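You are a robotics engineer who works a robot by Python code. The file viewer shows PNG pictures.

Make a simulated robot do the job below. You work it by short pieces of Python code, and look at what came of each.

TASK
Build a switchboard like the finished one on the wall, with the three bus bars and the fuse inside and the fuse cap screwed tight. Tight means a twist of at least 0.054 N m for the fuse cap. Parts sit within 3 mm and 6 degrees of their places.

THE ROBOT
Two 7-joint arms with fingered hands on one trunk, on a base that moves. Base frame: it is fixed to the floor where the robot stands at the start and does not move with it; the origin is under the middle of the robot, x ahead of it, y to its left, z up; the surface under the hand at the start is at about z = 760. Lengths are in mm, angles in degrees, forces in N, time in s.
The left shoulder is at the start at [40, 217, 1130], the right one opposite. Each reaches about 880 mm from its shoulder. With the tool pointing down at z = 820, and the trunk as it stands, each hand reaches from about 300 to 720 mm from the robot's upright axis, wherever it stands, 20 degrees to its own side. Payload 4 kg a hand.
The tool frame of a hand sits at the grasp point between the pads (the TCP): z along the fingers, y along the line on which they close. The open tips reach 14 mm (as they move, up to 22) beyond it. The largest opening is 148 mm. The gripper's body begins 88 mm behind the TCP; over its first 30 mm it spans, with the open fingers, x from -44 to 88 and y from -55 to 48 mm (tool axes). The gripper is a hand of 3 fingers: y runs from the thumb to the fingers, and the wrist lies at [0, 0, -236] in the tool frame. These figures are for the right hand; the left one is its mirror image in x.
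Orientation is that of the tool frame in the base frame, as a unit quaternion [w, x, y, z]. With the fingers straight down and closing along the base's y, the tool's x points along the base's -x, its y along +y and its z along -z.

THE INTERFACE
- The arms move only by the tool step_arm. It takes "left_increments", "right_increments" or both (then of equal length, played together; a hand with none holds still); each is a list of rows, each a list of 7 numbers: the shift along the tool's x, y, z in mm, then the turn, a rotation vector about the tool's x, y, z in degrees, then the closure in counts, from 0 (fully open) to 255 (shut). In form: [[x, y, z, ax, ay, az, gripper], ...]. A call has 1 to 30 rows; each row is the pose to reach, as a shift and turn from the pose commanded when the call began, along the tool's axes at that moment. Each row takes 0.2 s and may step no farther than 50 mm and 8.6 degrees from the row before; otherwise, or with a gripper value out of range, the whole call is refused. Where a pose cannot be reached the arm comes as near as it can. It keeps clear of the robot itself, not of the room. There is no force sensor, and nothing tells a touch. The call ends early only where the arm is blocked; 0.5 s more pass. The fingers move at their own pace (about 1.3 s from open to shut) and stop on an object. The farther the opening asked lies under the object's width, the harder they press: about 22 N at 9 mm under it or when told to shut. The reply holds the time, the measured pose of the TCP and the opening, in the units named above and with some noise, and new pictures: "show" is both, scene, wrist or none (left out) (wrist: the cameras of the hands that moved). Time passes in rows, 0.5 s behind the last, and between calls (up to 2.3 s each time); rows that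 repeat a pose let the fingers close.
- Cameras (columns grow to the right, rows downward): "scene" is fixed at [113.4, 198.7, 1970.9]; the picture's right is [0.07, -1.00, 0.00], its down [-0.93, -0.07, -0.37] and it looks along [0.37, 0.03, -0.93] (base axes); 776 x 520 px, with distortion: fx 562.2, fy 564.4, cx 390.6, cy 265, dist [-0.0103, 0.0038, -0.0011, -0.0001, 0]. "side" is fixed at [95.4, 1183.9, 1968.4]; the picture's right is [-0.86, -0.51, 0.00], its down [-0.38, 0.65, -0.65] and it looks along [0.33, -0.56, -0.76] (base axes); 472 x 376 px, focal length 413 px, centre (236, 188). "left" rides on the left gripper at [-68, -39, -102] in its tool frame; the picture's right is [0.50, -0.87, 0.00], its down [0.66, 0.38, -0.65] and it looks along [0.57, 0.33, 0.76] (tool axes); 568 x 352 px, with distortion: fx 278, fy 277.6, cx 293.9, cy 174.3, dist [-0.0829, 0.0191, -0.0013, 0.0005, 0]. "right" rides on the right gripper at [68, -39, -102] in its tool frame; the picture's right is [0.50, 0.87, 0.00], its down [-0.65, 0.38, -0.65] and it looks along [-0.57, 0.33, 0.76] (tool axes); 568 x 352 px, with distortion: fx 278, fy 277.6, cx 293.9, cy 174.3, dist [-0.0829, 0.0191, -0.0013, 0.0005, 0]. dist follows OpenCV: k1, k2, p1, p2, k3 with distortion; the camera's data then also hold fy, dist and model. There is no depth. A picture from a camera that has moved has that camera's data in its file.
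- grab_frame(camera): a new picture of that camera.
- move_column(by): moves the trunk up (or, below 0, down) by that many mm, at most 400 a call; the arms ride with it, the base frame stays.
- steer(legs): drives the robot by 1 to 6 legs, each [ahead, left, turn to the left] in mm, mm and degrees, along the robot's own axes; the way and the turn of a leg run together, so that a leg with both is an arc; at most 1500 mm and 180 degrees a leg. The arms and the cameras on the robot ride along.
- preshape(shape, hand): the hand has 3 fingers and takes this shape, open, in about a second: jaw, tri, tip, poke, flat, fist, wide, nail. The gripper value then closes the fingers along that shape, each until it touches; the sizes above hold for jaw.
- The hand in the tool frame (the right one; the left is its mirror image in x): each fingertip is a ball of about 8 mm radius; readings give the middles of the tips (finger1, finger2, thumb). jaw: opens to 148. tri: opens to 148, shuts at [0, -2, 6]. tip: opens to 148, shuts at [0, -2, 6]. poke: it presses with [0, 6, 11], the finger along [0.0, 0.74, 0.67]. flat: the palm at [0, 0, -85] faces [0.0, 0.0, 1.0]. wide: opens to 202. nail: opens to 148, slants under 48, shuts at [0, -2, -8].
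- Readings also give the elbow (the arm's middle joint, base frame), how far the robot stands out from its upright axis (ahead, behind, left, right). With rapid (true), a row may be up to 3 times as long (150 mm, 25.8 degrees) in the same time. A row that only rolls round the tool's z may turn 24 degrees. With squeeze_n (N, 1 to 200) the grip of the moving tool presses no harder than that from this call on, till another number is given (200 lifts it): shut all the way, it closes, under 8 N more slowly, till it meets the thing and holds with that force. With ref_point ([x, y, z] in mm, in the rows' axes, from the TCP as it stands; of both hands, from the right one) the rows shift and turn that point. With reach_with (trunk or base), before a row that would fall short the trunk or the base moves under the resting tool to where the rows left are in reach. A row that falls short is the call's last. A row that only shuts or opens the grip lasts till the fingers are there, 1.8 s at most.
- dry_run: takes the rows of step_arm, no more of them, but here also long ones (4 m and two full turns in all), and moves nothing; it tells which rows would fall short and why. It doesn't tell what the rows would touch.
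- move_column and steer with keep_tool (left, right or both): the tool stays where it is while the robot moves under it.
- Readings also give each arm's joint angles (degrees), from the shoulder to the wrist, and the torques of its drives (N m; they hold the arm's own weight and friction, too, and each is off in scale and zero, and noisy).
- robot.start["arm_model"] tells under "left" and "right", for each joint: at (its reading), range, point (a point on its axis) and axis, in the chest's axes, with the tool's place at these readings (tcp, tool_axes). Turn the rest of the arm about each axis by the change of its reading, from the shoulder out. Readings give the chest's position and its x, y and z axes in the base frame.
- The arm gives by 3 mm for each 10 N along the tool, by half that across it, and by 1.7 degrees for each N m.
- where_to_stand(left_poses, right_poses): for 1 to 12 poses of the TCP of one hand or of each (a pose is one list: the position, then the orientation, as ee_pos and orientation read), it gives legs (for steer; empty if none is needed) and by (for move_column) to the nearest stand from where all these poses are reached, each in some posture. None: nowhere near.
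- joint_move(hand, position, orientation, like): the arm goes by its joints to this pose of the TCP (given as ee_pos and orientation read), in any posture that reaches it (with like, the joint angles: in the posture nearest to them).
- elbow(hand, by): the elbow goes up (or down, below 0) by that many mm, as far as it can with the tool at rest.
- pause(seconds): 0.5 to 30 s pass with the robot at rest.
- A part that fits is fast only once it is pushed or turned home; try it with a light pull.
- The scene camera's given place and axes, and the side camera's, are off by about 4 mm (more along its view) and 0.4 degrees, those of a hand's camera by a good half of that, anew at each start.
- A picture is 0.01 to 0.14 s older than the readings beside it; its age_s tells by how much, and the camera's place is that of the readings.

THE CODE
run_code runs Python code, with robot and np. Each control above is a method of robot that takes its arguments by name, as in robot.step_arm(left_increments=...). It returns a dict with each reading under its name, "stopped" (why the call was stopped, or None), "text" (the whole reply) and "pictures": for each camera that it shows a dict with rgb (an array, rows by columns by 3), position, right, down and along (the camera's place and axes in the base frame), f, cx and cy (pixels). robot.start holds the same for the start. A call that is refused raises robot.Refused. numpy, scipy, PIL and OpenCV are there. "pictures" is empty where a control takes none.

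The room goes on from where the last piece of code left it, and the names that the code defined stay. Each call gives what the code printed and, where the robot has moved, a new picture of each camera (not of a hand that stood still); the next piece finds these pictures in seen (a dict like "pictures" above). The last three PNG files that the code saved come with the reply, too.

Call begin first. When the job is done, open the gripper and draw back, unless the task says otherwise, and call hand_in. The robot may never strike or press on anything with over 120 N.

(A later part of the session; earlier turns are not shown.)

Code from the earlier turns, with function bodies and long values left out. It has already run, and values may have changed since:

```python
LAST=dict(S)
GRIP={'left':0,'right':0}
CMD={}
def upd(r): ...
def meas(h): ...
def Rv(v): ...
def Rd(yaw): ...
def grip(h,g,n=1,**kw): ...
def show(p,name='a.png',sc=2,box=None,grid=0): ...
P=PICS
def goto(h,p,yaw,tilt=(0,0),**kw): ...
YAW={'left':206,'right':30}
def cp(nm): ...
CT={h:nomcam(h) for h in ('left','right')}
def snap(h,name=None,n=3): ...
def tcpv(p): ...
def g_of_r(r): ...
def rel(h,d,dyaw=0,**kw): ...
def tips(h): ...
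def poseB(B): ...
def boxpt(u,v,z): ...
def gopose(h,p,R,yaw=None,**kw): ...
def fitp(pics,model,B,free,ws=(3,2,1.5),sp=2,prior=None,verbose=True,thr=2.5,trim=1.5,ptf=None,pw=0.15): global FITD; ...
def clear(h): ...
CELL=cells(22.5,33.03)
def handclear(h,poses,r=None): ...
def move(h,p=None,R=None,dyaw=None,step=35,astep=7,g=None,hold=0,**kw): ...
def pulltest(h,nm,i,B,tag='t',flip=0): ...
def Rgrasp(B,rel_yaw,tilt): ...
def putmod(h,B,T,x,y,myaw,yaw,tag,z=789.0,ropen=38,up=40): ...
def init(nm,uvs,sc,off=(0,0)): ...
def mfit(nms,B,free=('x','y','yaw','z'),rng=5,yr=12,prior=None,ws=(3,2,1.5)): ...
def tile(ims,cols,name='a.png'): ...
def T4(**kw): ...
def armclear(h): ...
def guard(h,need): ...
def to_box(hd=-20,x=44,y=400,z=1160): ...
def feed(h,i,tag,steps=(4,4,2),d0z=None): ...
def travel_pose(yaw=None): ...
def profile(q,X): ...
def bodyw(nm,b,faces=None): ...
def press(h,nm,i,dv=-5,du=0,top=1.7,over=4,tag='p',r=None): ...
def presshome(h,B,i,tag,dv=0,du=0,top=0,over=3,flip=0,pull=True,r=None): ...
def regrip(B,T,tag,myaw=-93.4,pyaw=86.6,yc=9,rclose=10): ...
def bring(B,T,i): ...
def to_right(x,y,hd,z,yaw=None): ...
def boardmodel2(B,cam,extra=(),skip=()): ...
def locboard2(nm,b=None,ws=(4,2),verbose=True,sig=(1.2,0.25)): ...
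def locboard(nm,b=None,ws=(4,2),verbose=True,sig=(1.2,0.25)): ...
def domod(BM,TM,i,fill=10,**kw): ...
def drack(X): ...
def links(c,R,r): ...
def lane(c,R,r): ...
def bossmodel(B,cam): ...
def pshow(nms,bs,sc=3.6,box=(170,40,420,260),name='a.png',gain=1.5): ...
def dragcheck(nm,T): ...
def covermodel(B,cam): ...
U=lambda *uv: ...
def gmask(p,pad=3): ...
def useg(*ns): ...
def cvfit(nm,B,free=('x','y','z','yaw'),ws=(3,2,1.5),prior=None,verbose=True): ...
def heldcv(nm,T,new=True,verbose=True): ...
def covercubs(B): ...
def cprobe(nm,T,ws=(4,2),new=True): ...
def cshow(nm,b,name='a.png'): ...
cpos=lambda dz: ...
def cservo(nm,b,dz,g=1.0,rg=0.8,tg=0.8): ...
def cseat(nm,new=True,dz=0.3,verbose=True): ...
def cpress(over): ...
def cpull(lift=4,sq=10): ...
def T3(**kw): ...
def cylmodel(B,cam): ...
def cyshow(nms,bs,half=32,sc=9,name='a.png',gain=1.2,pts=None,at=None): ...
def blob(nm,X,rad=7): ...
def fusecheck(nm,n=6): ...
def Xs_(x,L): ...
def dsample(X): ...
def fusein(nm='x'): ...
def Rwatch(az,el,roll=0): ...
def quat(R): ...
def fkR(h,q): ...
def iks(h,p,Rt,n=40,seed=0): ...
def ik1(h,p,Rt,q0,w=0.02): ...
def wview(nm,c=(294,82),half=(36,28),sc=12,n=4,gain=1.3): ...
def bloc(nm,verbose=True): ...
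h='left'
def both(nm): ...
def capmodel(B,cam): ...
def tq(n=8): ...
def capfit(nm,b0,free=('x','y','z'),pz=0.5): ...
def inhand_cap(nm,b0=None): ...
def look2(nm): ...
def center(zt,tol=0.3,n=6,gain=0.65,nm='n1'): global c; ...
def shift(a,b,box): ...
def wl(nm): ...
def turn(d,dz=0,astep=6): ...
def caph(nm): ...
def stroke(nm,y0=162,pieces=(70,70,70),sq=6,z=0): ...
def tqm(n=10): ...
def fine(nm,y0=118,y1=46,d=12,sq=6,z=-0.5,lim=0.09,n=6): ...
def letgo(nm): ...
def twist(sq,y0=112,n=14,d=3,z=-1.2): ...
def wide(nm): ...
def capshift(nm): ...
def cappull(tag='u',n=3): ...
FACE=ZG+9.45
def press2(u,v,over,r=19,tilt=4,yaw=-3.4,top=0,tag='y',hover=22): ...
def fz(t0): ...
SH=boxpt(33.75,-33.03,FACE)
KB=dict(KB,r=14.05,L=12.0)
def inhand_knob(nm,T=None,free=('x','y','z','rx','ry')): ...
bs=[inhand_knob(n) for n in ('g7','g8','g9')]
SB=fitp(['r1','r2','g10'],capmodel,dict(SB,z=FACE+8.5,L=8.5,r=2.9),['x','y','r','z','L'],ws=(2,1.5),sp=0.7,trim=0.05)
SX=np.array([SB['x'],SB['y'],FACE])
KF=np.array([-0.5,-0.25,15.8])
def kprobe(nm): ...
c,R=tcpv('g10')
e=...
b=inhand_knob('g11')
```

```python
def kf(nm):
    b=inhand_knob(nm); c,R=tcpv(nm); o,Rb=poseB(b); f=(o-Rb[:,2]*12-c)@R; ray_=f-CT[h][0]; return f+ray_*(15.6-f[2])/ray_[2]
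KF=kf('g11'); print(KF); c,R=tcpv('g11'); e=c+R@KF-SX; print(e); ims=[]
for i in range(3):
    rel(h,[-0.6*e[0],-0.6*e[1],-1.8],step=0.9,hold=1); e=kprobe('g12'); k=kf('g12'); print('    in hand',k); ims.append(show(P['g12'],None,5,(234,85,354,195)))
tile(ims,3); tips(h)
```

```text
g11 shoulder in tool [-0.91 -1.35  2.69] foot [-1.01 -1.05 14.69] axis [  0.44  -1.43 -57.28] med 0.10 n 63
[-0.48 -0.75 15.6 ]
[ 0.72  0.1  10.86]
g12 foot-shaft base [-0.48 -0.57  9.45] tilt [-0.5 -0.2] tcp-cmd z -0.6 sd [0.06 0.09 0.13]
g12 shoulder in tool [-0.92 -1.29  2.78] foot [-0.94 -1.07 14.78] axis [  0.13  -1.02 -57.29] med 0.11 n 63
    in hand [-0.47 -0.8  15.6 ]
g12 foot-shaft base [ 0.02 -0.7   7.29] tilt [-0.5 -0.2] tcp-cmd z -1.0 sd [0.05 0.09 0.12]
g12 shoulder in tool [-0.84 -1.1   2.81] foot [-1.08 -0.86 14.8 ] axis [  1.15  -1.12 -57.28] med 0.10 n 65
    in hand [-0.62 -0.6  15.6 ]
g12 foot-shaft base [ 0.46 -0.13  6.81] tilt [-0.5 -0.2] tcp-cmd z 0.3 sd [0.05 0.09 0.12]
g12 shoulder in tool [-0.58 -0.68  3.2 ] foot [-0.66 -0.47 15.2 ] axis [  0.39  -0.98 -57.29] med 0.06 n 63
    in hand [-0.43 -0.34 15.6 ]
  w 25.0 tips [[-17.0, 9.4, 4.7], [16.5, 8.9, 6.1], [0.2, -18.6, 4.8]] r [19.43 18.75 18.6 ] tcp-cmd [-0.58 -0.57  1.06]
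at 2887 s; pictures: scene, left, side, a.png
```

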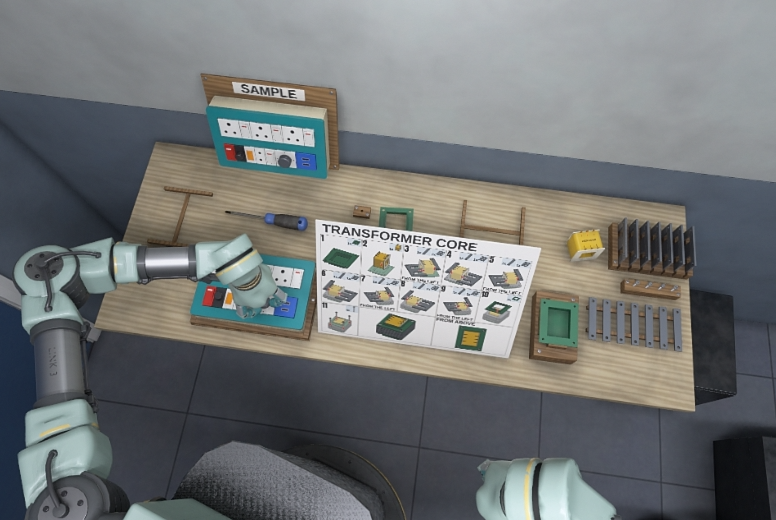

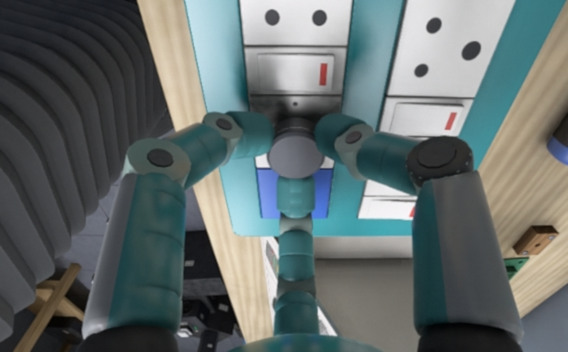

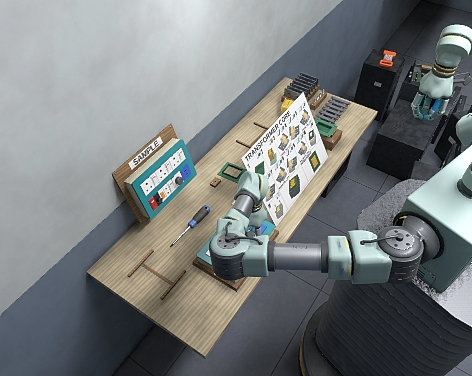

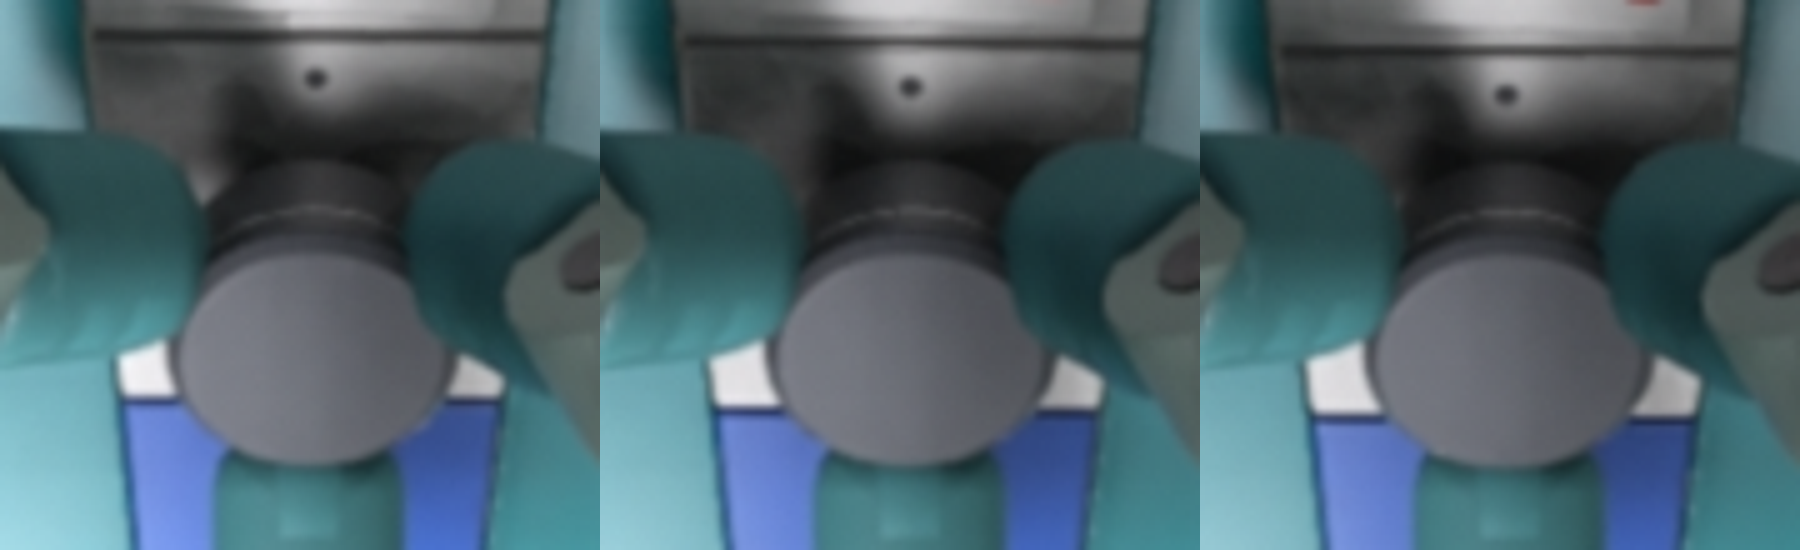

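```python
KF=np.array([-0.45,-0.45,15.6]); ims=[]
for i in range(3):
    rel(h,[-0.3*e[0],-0.3*e[1],-1.8],step=0.9,hold=1); e=kprobe('g12'); k=kf('g12'); ims.append(show(P['g12'],None,5,(234,85,354,195)))
    if tcpv('g12')[0][2]-CMD[h][0][2]>1.8: break
tile(ims,3); tips(h)
```

```text
g12 foot-shaft base [-0.26 -0.25  3.91] tilt [-0.4 -0.2] tcp-cmd z -0.8 sd [0.04 0.08 0.12]
g12 shoulder in tool [-0.39 -0.51  3.25] foot [-0.36 -0.73 15.25] axis [ -0.17   1.05 -57.29] med 0.14 n 53
g12 foot-shaft base [ 0.2  -0.17  2.31] tilt [-0.4 -0.2] tcp-cmd z -0.6 sd [0.04 0.08 0.11]
g12 shoulder in tool [-1.05 -0.45  2.92] foot [-0.7  -0.47 14.92] axis [ -1.68   0.07 -57.27] med 0.12 n 58
g12 foot-shaft base [-0.3   0.01  0.1 ] tilt [-0.4 -0.2] tcp-cmd z -1.0 sd [0.04 0.08 0.11]
g12 shoulder in tool [-0.43 -0.63  2.78] foot [-0.38 -0.54 14.78] axis [ -0.24  -0.46 -57.3 ] med 0.08 n 59
  w 25.0 tips [[-16.9, 9.3, 4.8], [16.0, 8.8, 4.8], [-0.2, -18.1, 5.1]] r [19.29 18.26 18.1 ] tcp-cmd [-0.16  0.57 -0.84]
at 2891 s; pictures: scene, left, side, a.png
```

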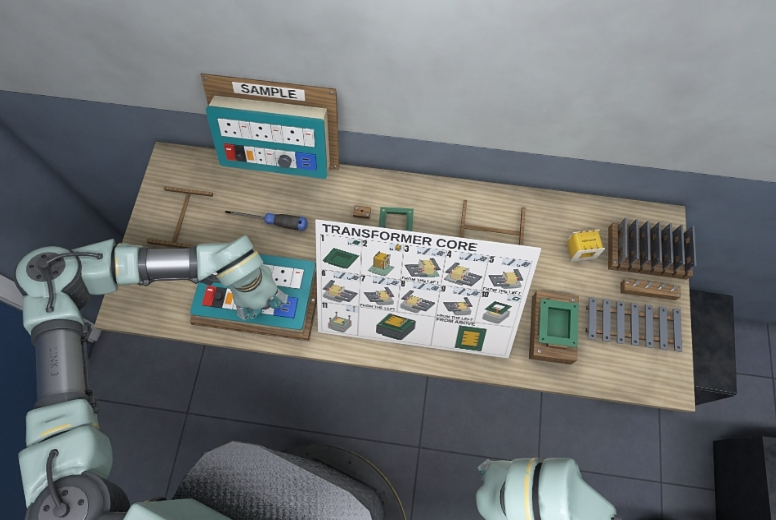

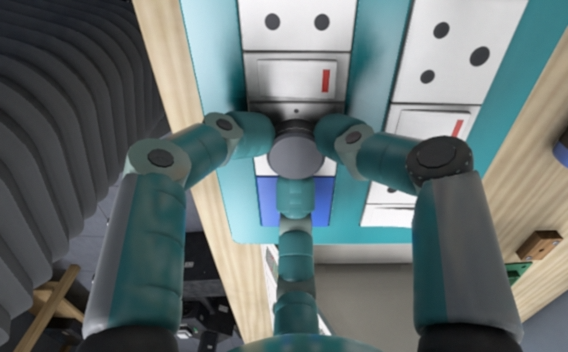

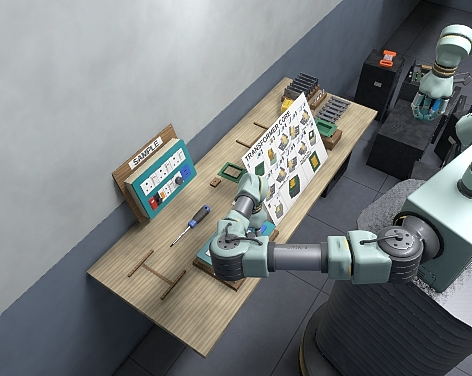

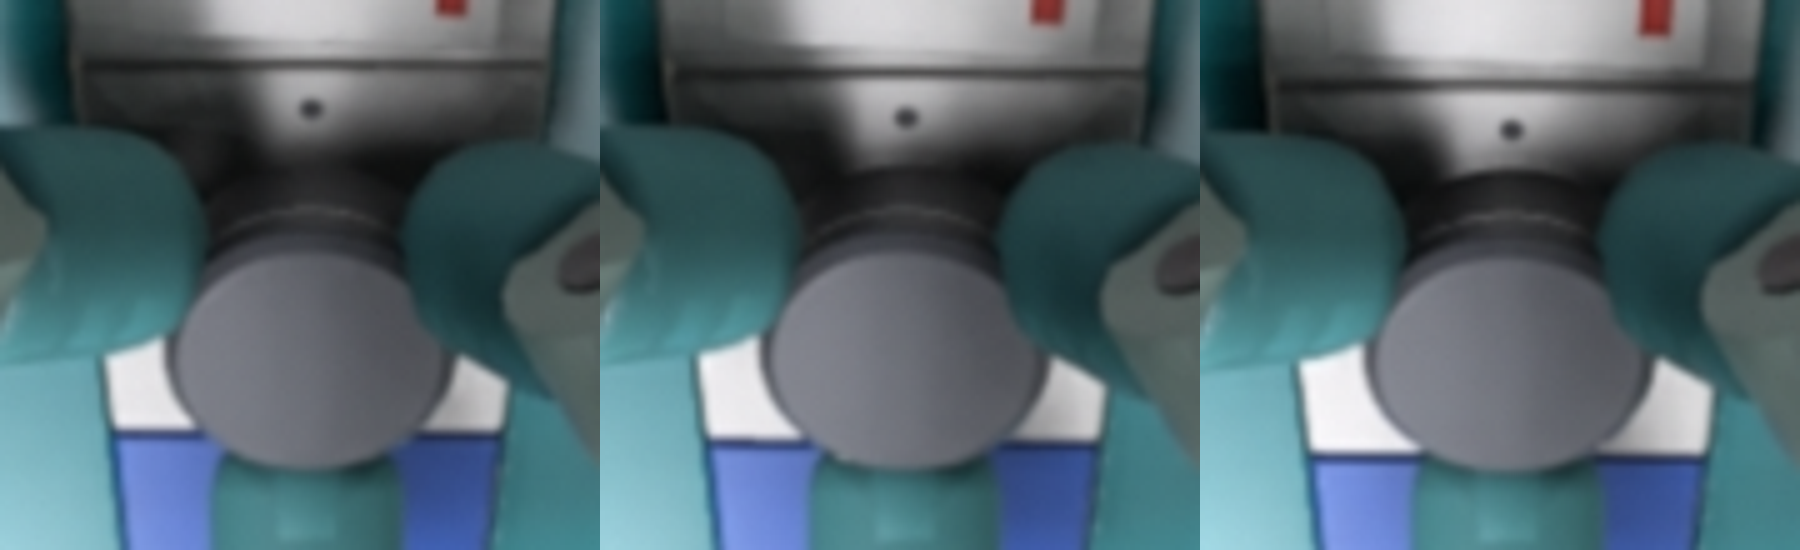

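```python
grip(h,g_of_r(27),n=2); rel(h,[0,0,22],step=6,hold=1)
def kseat(nm,new=True):
    if new: snap(h,nm,n=3); bloc(nm,verbose=False)
    b=fitp([nm],capmodel,dict(KB,x=SX[0],y=SX[1],z=FACE+12.7),['x','y','z'],ws=(3,2,1.5),sp=1,trim=0.1,prior=dict(x=.3,y=.3,z=3),verbose=False)
    print(nm,'knob shoulder - shaft base',np.round(np.array([b['x'],b['y'],b['z']])-SX,2),'med %.2f n %d'%(b['_med'],b['_n'])); return b
b0=kseat('g13'); PK=CMD[h][0].copy(); off=tcpv('g13')[0]-PK
grip(h,250,n=2,squeeze_n=20); zc=FACE+14+14.9
move(h,np.r_[SX[:2],zc+3]-off,step=3,hold=1); snap(h,'g14',n=2); c,_=bloc('g14',False); off=0.5*off+0.5*(c-CMD[h][0]); t0=np.array(LAST['left_joint torques'])
move(h,np.r_[SX[:2],zc-6.5]-off,step=1.2,hold=2); snap(h,'g15',n=2); c,_=bloc('g15',False); print('stood at',c[2]-zc,'force',fz(t0)); tips(h)
move(h,PK,step=4); grip(h,g_of_r(27),n=2); b1=kseat('g16'); cyshow(['g13','g16'],[b0,b1],half=55,sc=8)
```

```text
g13 knob shoulder - shaft base [-0.12 -0.13 12.44] med 0.12 n 153
stood at 1.0907853991672027 force [-1.8  2.8 17.2]
  w 2.8 tips [[-7.6, 4.3, 6.3], [8.4, 4.7, 6.1], [1.1, -9.5, 6.3]] r [8.73 9.63 9.56] tcp-cmd [-1.23 -0.23  5.59]
g16 knob shoulder - shaft base [-0.06 -0.35 12.94] med 0.10 n 152
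at 2903 s; pictures: scene, left, side, a.png
```

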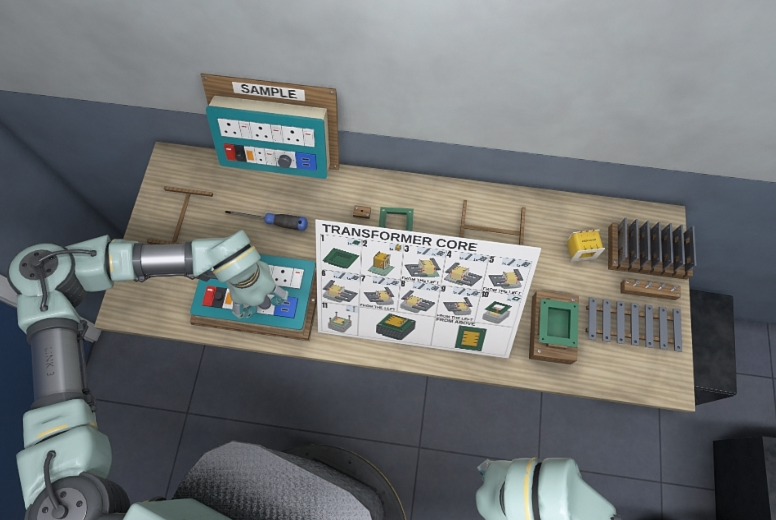

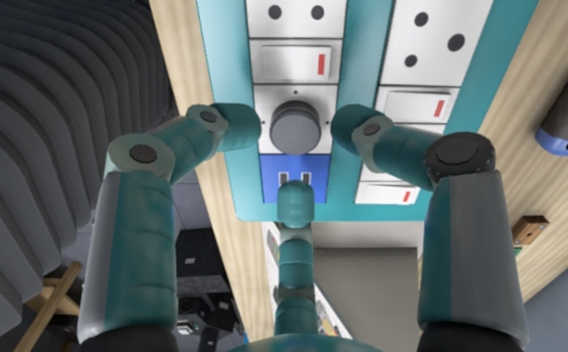

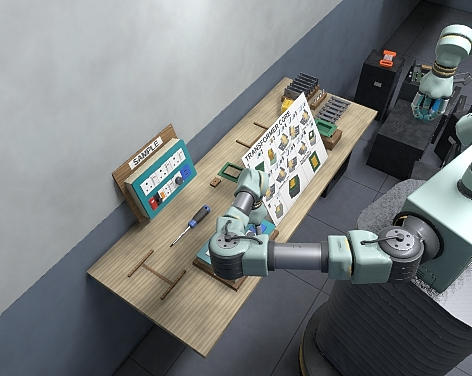

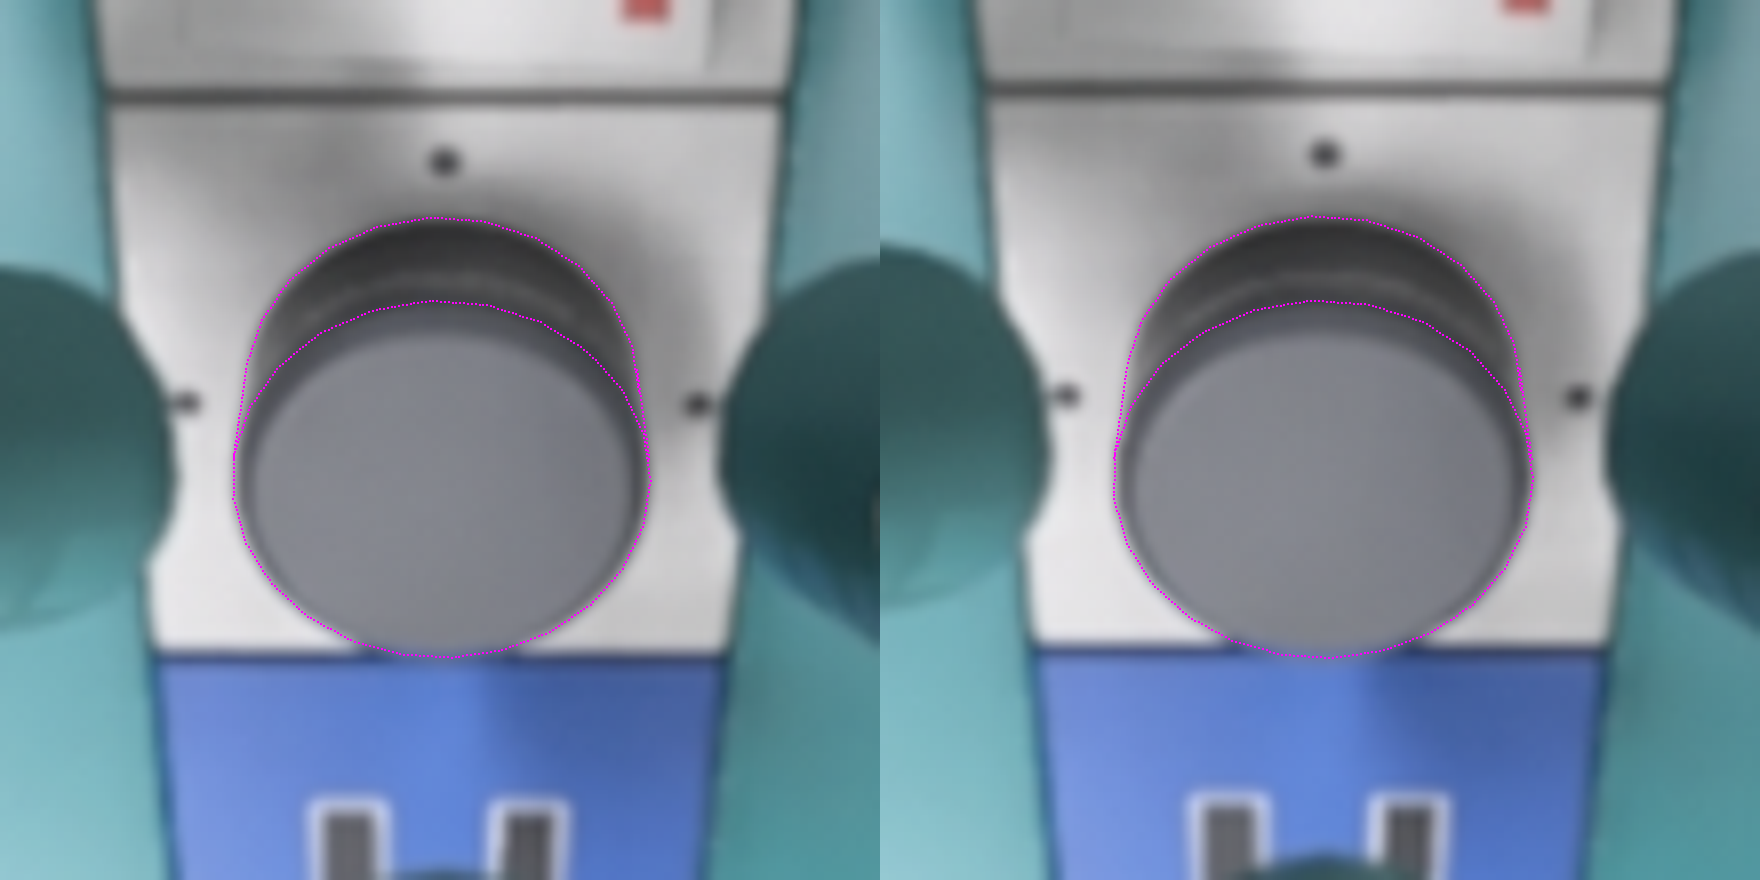

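```python
off=tcpv('g16')[0]-P['g16']['cmd'][0]
move(h,SX+[0,0,16.5]-off,step=4,hold=1); snap(h,'g17',n=2); c,_=bloc('g17',False); print(c-SX)
if np.abs((c-SX)[:2]).max()>0.6: rel(h,np.r_[-0.7*(c-SX)[:2],0],hold=1); snap(h,'g17',n=2); c,_=bloc('g17',False); print(c-SX)
t0=np.array(LAST['left_joint torques']); grip(h,255,n=4,squeeze_n=6); bs=[kseat('k0_')]; print('  tcp',tcpv('k0_')[0][2]-FACE,fz(t0))
for i in (1,2):
    rel(h,[0,0,1.5],step=0.75,hold=1); bs.append(kseat('k%d_'%i)); print('  tcp',tcpv('k%d_'%i)[0][2]-FACE,fz(t0)); tips(h)
rel(h,[0,0,-2.5],step=0.8); grip(h,g_of_r(27),n=2); rel(h,[0,0,22],step=6,hold=1); b=kseat('g18')
tile([show(P[n],None,5,(224,60,364,215)) for n in ('k0_','k2_')],2)
```

```text
[-0.25 -0.6  16.98]
[-0.47 -0.15 16.66]
k0_ knob shoulder - shaft base [-0.03 -0.18 13.36] med 0.14 n 63
  tcp 16.538538454561035 [0.6 2.  1.6]
k1_ knob shoulder - shaft base [-0.07 -0.18 13.33] med 0.07 n 64
  tcp 17.159020181251776 [-0.4  2.7 -1.2]
  w 24.1 tips [[-16.9, 9.7, 6.9], [17.1, 10.3, 5.7], [0.7, -20.0, 6.1]] r [19.49 19.96 20.01] tcp-cmd [-0.67  0.78 -3.39]
k2_ knob shoulder - shaft base [ 0.14  0.25 12.26] med 0.35 n 34
  tcp 20.945572305940118 [-0.7  3.8  3.2]
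  w 24.0 tips [[-16.9, 9.7, 6.9], [17.1, 10.3, 5.7], [0.0, -18.9, 6.0]] r [19.49 19.96 18.9 ] tcp-cmd [-1.07  1.58  0.61]
g18 knob shoulder - shaft base [-0.2  -0.34 12.77] med 0.09 n 150
at 2916 s; pictures: scene, side, a.png
```

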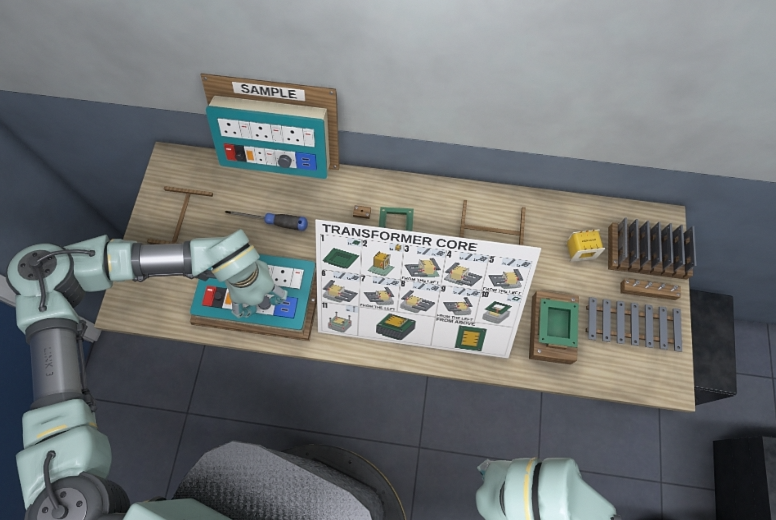

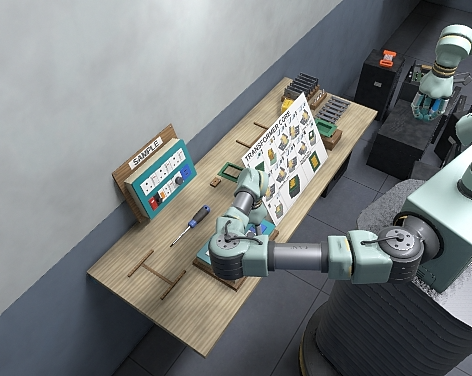

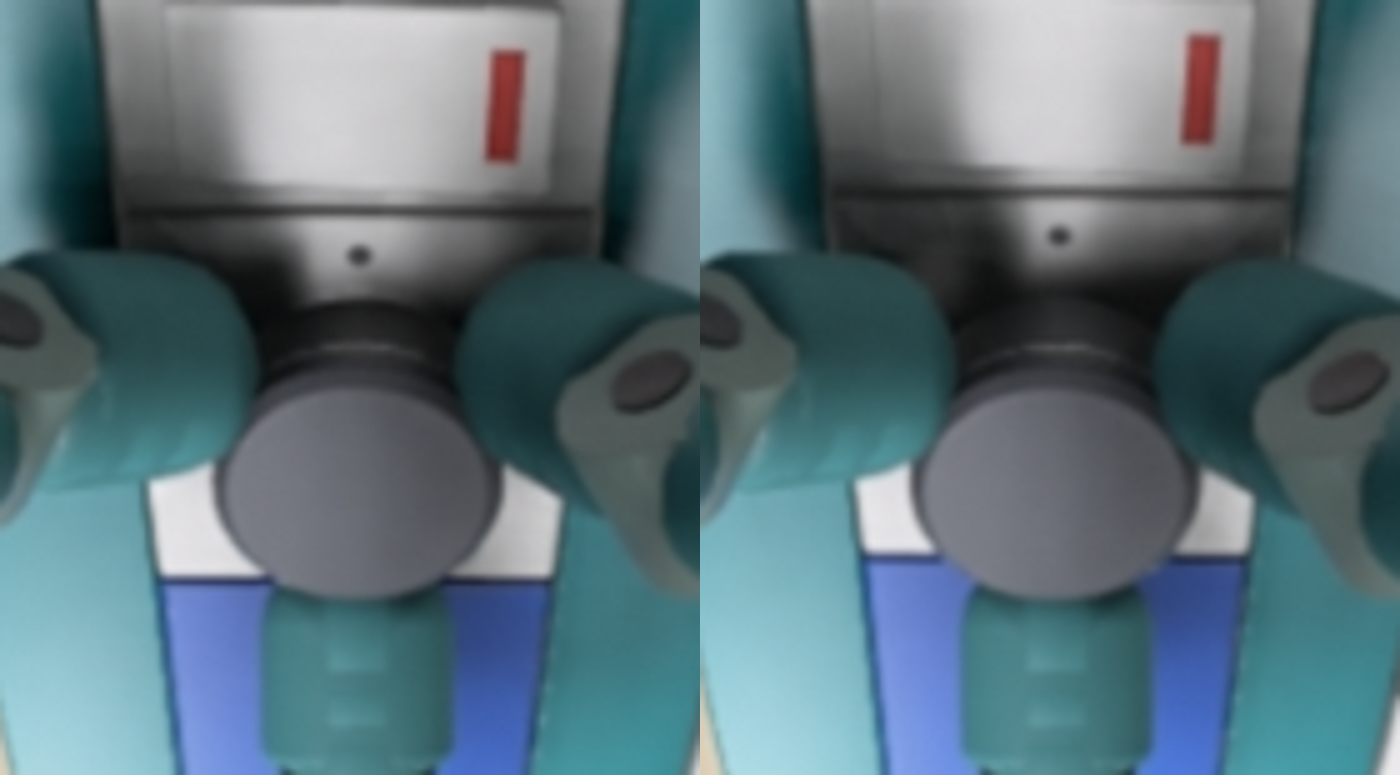

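```python
def kpress(over=6.5):
    snap(h,'g19',n=2); bloc('g19',False); PK=CMD[h][0].copy(); off=tcpv('g19')[0]-PK
    grip(h,250,n=2,squeeze_n=20); zc=FACE+14.6+14.9
    move(h,np.r_[SX[:2],zc+3]-off,step=3,hold=1); snap(h,'g14',n=2); c,_=bloc('g14',False); off=0.5*off+0.5*(c-CMD[h][0]); t0=np.array(LAST['left_joint torques'])
    move(h,np.r_[SX[:2],zc-over]-off,step=1.2,hold=2); snap(h,'g15',n=2); c,_=bloc('g15',False); print('stood at %.1f'%(c[2]-zc),'force',fz(t0))
    move(h,PK,step=4); grip(h,g_of_r(27),n=2); return kseat('g16')
b=kpress()
off=tcpv('g16')[0]-P['g16']['cmd'][0]
move(h,SX+[0,0,16.5]-off,step=4,hold=1); snap(h,'g17',n=2); c,_=bloc('g17',False); print(c-SX)
if np.abs((c-SX)[:2]).max()>0.6: rel(h,np.r_[-0.7*(c-SX)[:2],0],hold=1); snap(h,'g17',n=2); c,_=bloc('g17',False); print(c-SX)
t0=np.array(LAST['left_joint torques']); grip(h,255,n=6,squeeze_n=3); kseat('k0_'); print('  tcp',tcpv('k0_')[0][2]-FACE,fz(t0)); tips(h)
for i in (1,2):
    rel(h,[0,0,1.3],step=0.65,hold=1); kseat('k%d_'%i); print('  tcp',tcpv('k%d_'%i)[0][2]-FACE,fz(t0)); tips(h)
grip(h,g_of_r(27),n=2); rel(h,[0,0,20],step=6,hold=1); b=kseat('g18')
tile([show(P[n],None,4.5,(224,60,364,215)) for n in ('k0_','k1_','k2_')],3)
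```

```text
stood at 0.6 force [ 0.2  2.1 13.6]
g16 knob shoulder - shaft base [-0.04 -0.29 12.94] med 0.10 n 150
[ 0.63 -0.19 16.31]
[-0.07 -0.05 16.35]
k0_ knob shoulder - shaft base [-0.02 -0.28 13.24] med 0.10 n 68
  tcp 16.211779746246066 [-0.4  1.7  1.1]
  w 23.2 tips [[-16.6, 10.6, 7.1], [18.0, 10.6, 5.7], [0.2, -19.8, 6.3]] r [19.7  20.89 19.8 ] tcp-cmd [-0.74  1.12  0.2 ]
k1_ knob shoulder - shaft base [-0.04 -0.24 13.26] med 0.11 n 66
  tcp 16.45578144372189 [-0.3  2.2 -0.1]
  w 23.2 tips [[-16.6, 10.6, 7.1], [18.0, 10.6, 5.7], [0.2, -19.8, 6.3]] r [19.7  20.89 19.8 ] tcp-cmd [-0.74  0.92 -0.8 ]
k2_ knob shoulder - shaft base [-0.05 -0.22 13.21] med 0.10 n 64
  tcp 18.266678367119653 [-1.5  2.8 -2. ]
  w 22.9 tips [[-18.4, 8.0, 5.8], [18.1, 11.4, 6.3], [0.2, -19.8, 6.3]] r [20.06 21.39 19.8 ] tcp-cmd [-1.54 -0.78 -1.1 ]
g18 knob shoulder - shaft base [-0.04 -0.25 12.97] med 0.11 n 149
at 2937 s; pictures: scene, side, a.png
```

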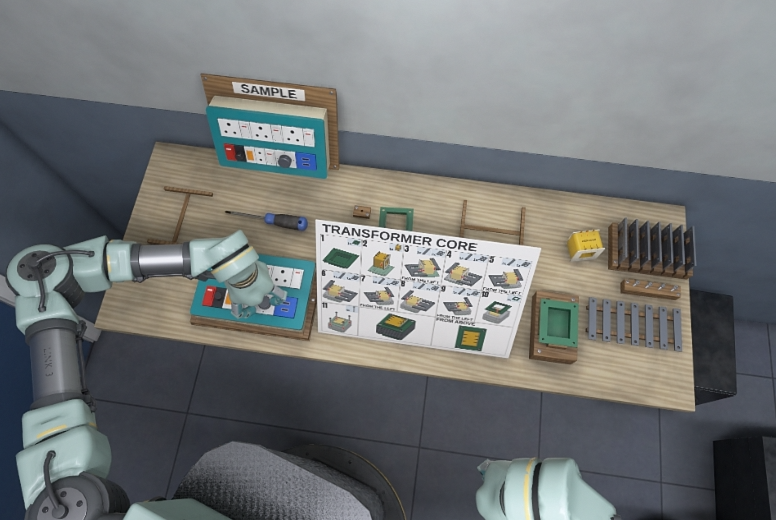

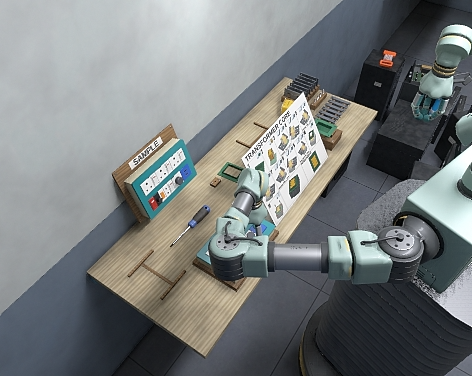

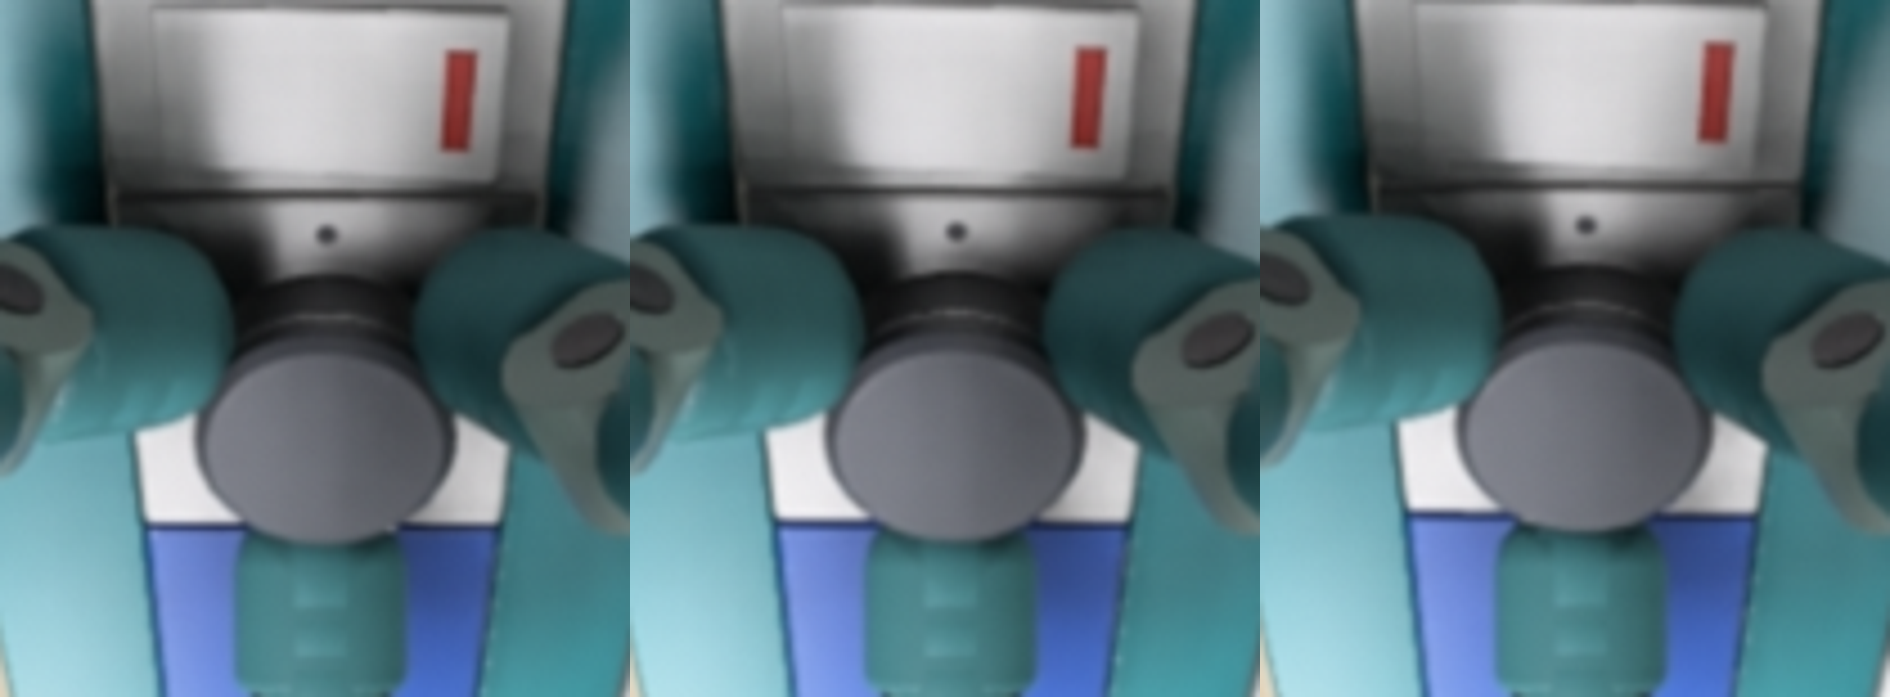

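```python
def press1(u,v,z,yaw=86.6,az=-3.4,tilt=4,over=6,hover=24,three=False,lab=''):
    """press with the closed hand's fingertip that lies toward az; the hand leans toward az"""
    a=np.array([np.cos(np.radians(az)),np.sin(np.radians(az)),0]); T=Rv(np.cross([0,0,1],a)*tilt); R=T@Rd(yaw)
    c0=boxpt(u,v,z)+[0,0,9]-T@(a*(0 if three else 12.3)+[0,0,-6])
    if CMD[h][0][2]<FACE+15+hover-1: rel(h,[0,0,FACE+15+hover-CMD[h][0][2]],step=6)
    if GRIP[h]!=250: grip(h,250,n=2,squeeze_n=20)
    gopose(h,np.r_[c0[:2],FACE+15+hover],R,yaw=yaw,step=20); guard(h,10)
    move(h,c0+[0.3,-0.6,8],step=6,hold=1); snap(h,'y0',n=2); c,_=bloc('y0',False); off=c-CMD[h][0]
    if np.abs(off-(meas(h)[0]-CMD[h][0])).max()>2.6: print('  poor fix',off); off=meas(h)[0]-CMD[h][0]
    move(h,c0+[0,0,3]-off,step=3,hold=1); t0=np.array(LAST['left_joint torques']); off=0.6*off+0.4*(meas(h)[0]-CMD[h][0])
    move(h,c0+[0,0,-over]-off,step=1.5,hold=2); snap(h,'y2',n=1); c,_=bloc('y2',False)
    print(lab,'stood at',np.round(c-c0,1),'force',fz(t0),'card',handclear(h,[CMD[h]])['card'])
    q=cp('y2'); im=show(P['y2'],None,2.2,(184,50,404,220))
    move(h,c0+[0,0,4]-off,step=2.5); move(h,np.r_[c0[:2],FACE+15+hover],step=7); return im
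ims=[]
ims.append(press1(76,-33,FACE,three=True,tilt=0,lab='12'))
for i in (10,9,8,6):
    u,v,n=CELL[i]; ims.append(press1(u,v-18.5,FACE,lab=str(i)))
tile(ims,3)
```

```text
12 stood at [ 2.3 -1.8 -0.7] force [ 0.6 -1.8  9.1] card (36.3, 'palm')
10 stood at [ 0.5 -0.7 -2.8] force [-1.3 -1.   5.4] card (113.3, 'palm')
9 stood at [-0.6 -0.3 -2.5] force [-0.6  1.9  6.9] card (134.9, 'palm')
8 stood at [ 2.2 -0.1 -0.1] force [2.8 0.4 8.8] card (155.9, 'palm')
6 stood at [ 2.1 -1.1  0.1] force [ 3.   1.5 12.1] card (197.8, 'palm')
at 2983 s; pictures: scene, left, side, a.png
```

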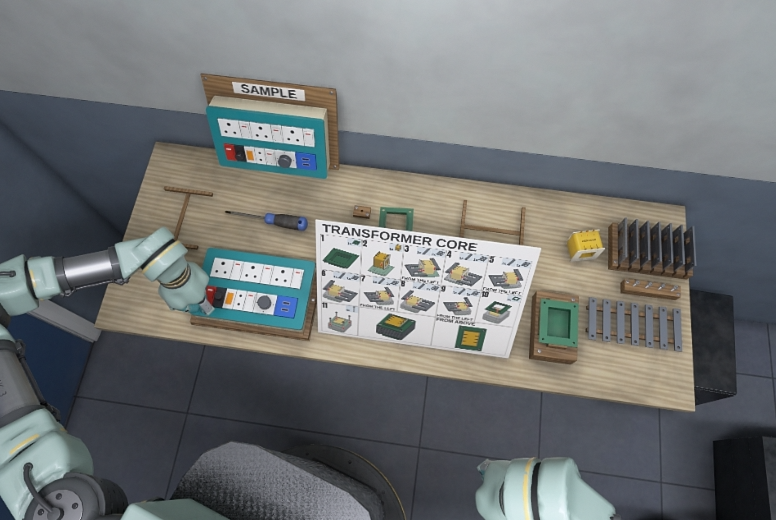

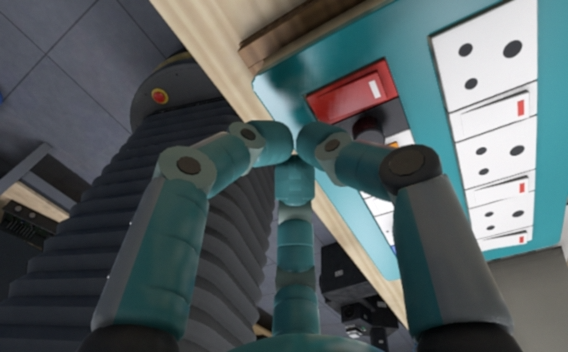

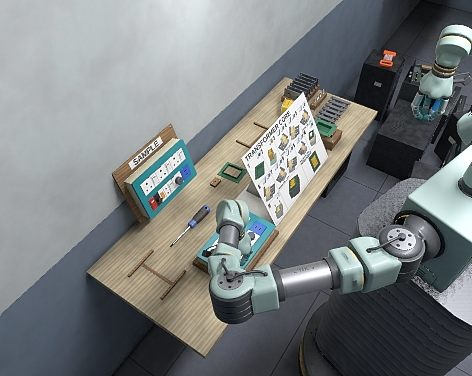

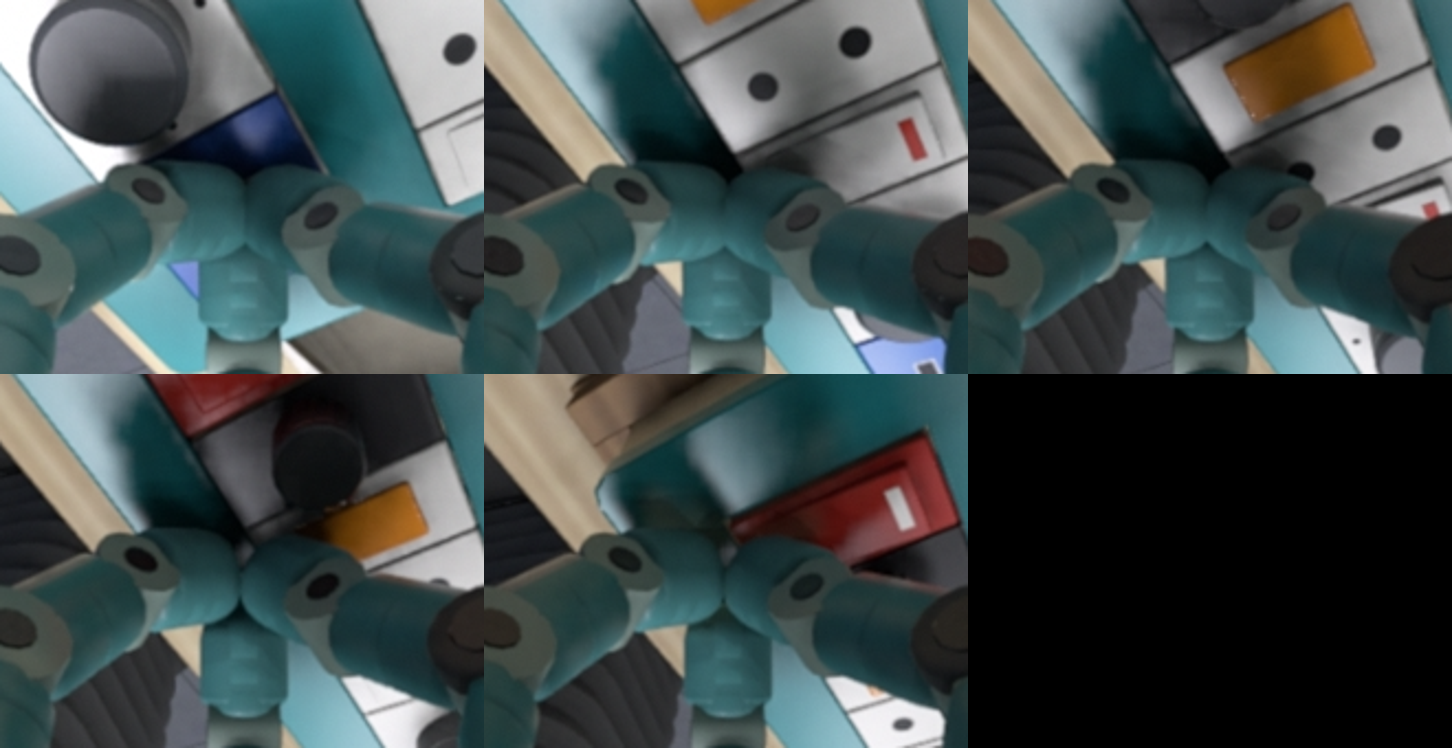

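```python
def tqs(n=3):
    v=[LAST['left_joint torques']]
    for i in range(n-1): v.append(upd(robot.pause(seconds=0.5))['left_joint torques'])
    return np.mean(v,0)
def fz2(t0,t1):
    q=np.array(LAST['left_joint angles']); k0,_=fkR(h,q); J=np.array([(fkR(h,q+np.eye(7)[i]*0.1)[0][-1]-k0[-1])/np.radians(0.1)/1000 for i in range(7)])
    return np.round(np.linalg.lstsq(J,-(t1-t0),rcond=None)[0],1)
def press1(u,v,z,yaw=86.6,az=-3.4,tilt=9,need=16,hover=24,three=False,lab='',omax=10):
    a=np.array([np.cos(np.radians(az)),np.sin(np.radians(az)),0]); T=Rv(np.cross([0,0,1],a)*tilt); R=T@Rd(yaw)
    c0=boxpt(u,v,z)+[0,0,9]-T@(a*(0 if three else 12.3)+[0,0,-6])
    if CMD[h][0][2]<FACE+15+hover-1: rel(h,[0,0,FACE+15+hover-CMD[h][0][2]],step=6)
    gopose(h,np.r_[c0[:2],FACE+15+hover],R,yaw=yaw,step=20); guard(h,10)
    move(h,c0+[0.3,-0.6,16],step=6,hold=1); snap(h,'y0',n=2); c,_=bloc('y0',False); off=c-CMD[h][0]
    if np.abs(off-(meas(h)[0]-CMD[h][0])).max()>2.2: print('  poor fix',off); off=meas(h)[0]-CMD[h][0]
    move(h,c0+[0,0,4]-off,step=3,hold=1); t0=tqs(2); off=0.6*off+0.4*(meas(h)[0]-CMD[h][0]); log=[]
    for over in np.arange(5,omax+0.1,1.7):
        move(h,c0+[0,0,-over]-off,step=1.5,hold=1); F=fz2(t0,tqs(2)); log.append((round(over,1),round(meas(h)[0][2]-c0[2],1),F[2]))
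        if F[2]>need: break
    snap(h,'y2',n=1); print(lab,[tuple(map(float,l)) for l in log],'F',F,'tips',LAST['left_fingertips'],'card',handclear(h,[CMD[h]])['card'][0])
    im=show(P['y2'],None,2.2,(184,50,404,220))
    move(h,c0+[0,0,4]-off,step=2.5); move(h,np.r_[c0[:2],FACE+15+hover],step=7); return im
grip(h,g_of_r(14),n=1,squeeze_n=200); grip(h,250,n=2)
ims=[]
for i in (6,8):
    u,v,n=CELL[i]; ims.append(press1(u,v-18,FACE,lab=str(i)))
tile(ims,3)
```

```text
6 [(5.0, -1.3, 7.9), (6.7, -0.1, 11.7), (8.4, -1.2, 17.9)] F [ 0.5  4.7 17.9] tips [[-7.5, 4.8, 5.8], [8.7, 4.9, 5.9], [0.6, -7.8, 4.8]] card 196.1
8 [(5.0, -2.4, 13.0), (6.7, -2.1, 17.8)] F [ 1.   4.6 17.8] tips [[-7.5, 4.8, 5.8], [8.7, 4.9, 5.9], [-0.2, -7.3, 4.2]] card 152.9
at 3009 s; pictures: scene, left, side, a.png
```

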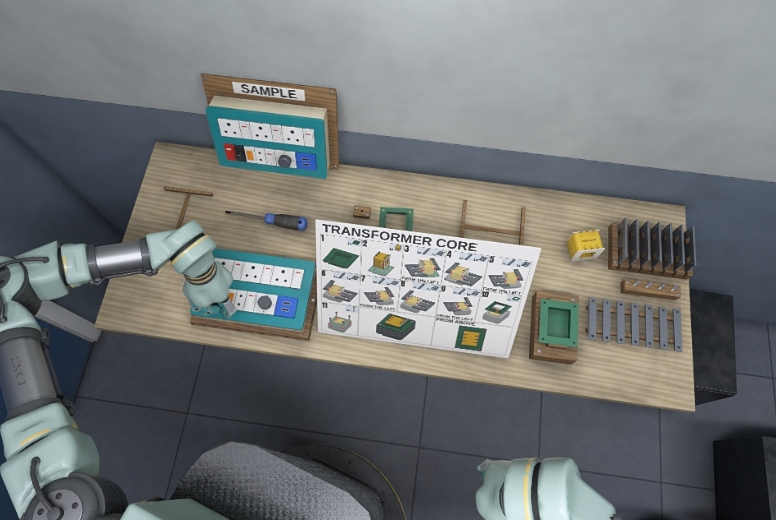

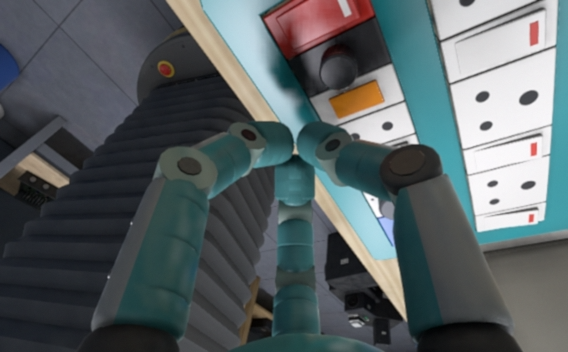

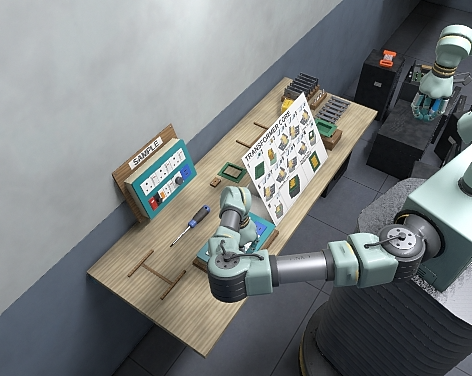

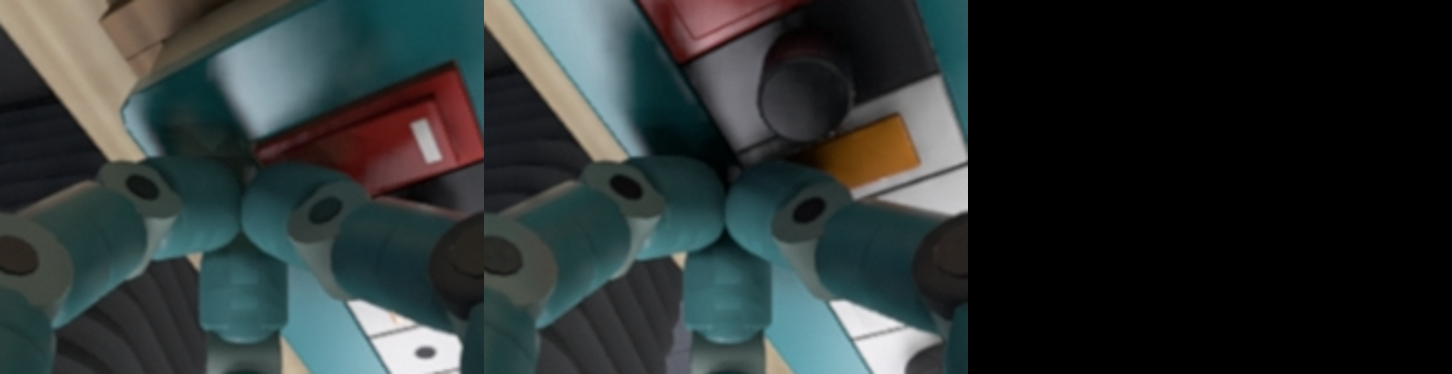

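```python
ims=[]
for i in (9,10):
    u,v,n=CELL[i]; ims.append(press1(u,v-18,FACE,lab=str(i)))
ims.append(press1(76,-33,FACE,three=True,tilt=0,lab='12'))
for i in (4,3,2,1,0):
    u,v,n=CELL[i]
    ims.append(press1(u,v,FACE,three=True,tilt=0,lab=str(i)) if n==2 else press1(u,v-18,FACE,lab=str(i))); clear(h)
tile(ims,4)
```

```text
9 [(5.0, -0.6, 8.0), (6.7, -1.0, 13.3), (8.4, -1.0, 13.9)] F [ 1.8  0.2 13.9] tips [[-7.5, 4.8, 5.8], [8.7, 4.9, 5.9], [0.4, -9.0, 5.4]] card 131.2
10 [(5.0, -1.5, 10.2), (6.7, -0.6, 13.0), (8.4, -0.8, 17.9)] F [-0.2  2.9 17.9] tips [[-7.5, 4.8, 5.8], [8.7, 4.9, 5.9], [0.4, -8.3, 4.5]] card 109.5
  poor fix [-1.58  1.17 -0.06]
12 [(5.0, 1.1, 11.5), (6.7, 0.3, 14.8), (8.4, 0.2, 17.2)] F [-0.5  1.6 17.2] tips [[-8.2, 4.7, 5.9], [8.0, 5.2, 5.6], [0.2, -9.3, 5.3]] card 36.4
  poor fix [-0.48  1.82 -1.87]
4 [(5.0, -0.9, 9.3), (6.7, -1.0, 9.0), (8.4, -1.0, 15.3)] F [-1.4  5.  15.3] tips [[-6.0, 4.4, 3.9], [5.6, 4.4, 3.7], [0.0, -6.6, 3.9]] card 44.3
   clearance: card 44 (palm), wall 267 (cam), sample 156 (cam) q [85.9, 43.3, -100.6, 90.9, -120.5, 91.5, 38.3]
3 [(5.0, -0.1, 7.8), (6.7, -0.4, 11.8), (8.4, -0.7, 16.6)] F [-0.3  4.2 16.6] tips [[-8.1, 4.5, 6.6], [7.9, 4.5, 6.3], [0.0, -7.8, 5.3]] card 77.0
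   clearance: card 81 (palm), wall 270 (wrist), sample 175 (palm) q [86.5, 47.1, -102.6, 90.6, -113.3, 94.7, 31.0]
  poor fix [-1.6   1.99 -1.08]
2 [(5.0, 1.3, 11.1), (6.7, 1.2, 12.6), (8.4, 1.2, 17.3)] F [-4.   3.5 17.3] tips [[-8.1, 4.5, 6.6], [7.7, 5.1, 6.4], [0.0, -8.9, 6.5]] card 112.2
   clearance: card 115 (palm), wall 266 (cam), sample 161 (palm) q [86.3, 52.0, -102.1, 93.1, -119.5, 89.3, 32.7]
1 [(5.0, 0.5, 6.9), (6.7, 0.5, 11.5), (8.4, 0.3, 13.7)] F [ 3.4  2.1 13.7] tips [[-9.1, 5.2, 6.5], [9.0, 4.6, 6.0], [0.2, -8.0, 5.7]] card 144.3
   clearance: card 147 (palm), wall 272 (wrist), sample 180 (cam) q [86.6, 55.2, -103.2, 91.7, -113.8, 94.7, 24.0]
  poor fix [-2.58  2.6  -2.11]
0 [(5.0, -0.6, 8.0), (6.7, -0.6, 10.6), (8.4, -0.8, 15.2)] F [ 1.3  2.2 15.2] tips [[-5.7, 3.6, 4.5], [5.9, 4.0, 3.9], [-0.8, -7.2, 4.2]] card 177.9
   clearance: card 179 (palm), wall 266 (cam), sample 169 (cam) q [86.0, 59.8, -101.9, 93.2, -119.3, 89.0, 25.1]
at 3113 s; pictures: scene, left, side, a.png
```

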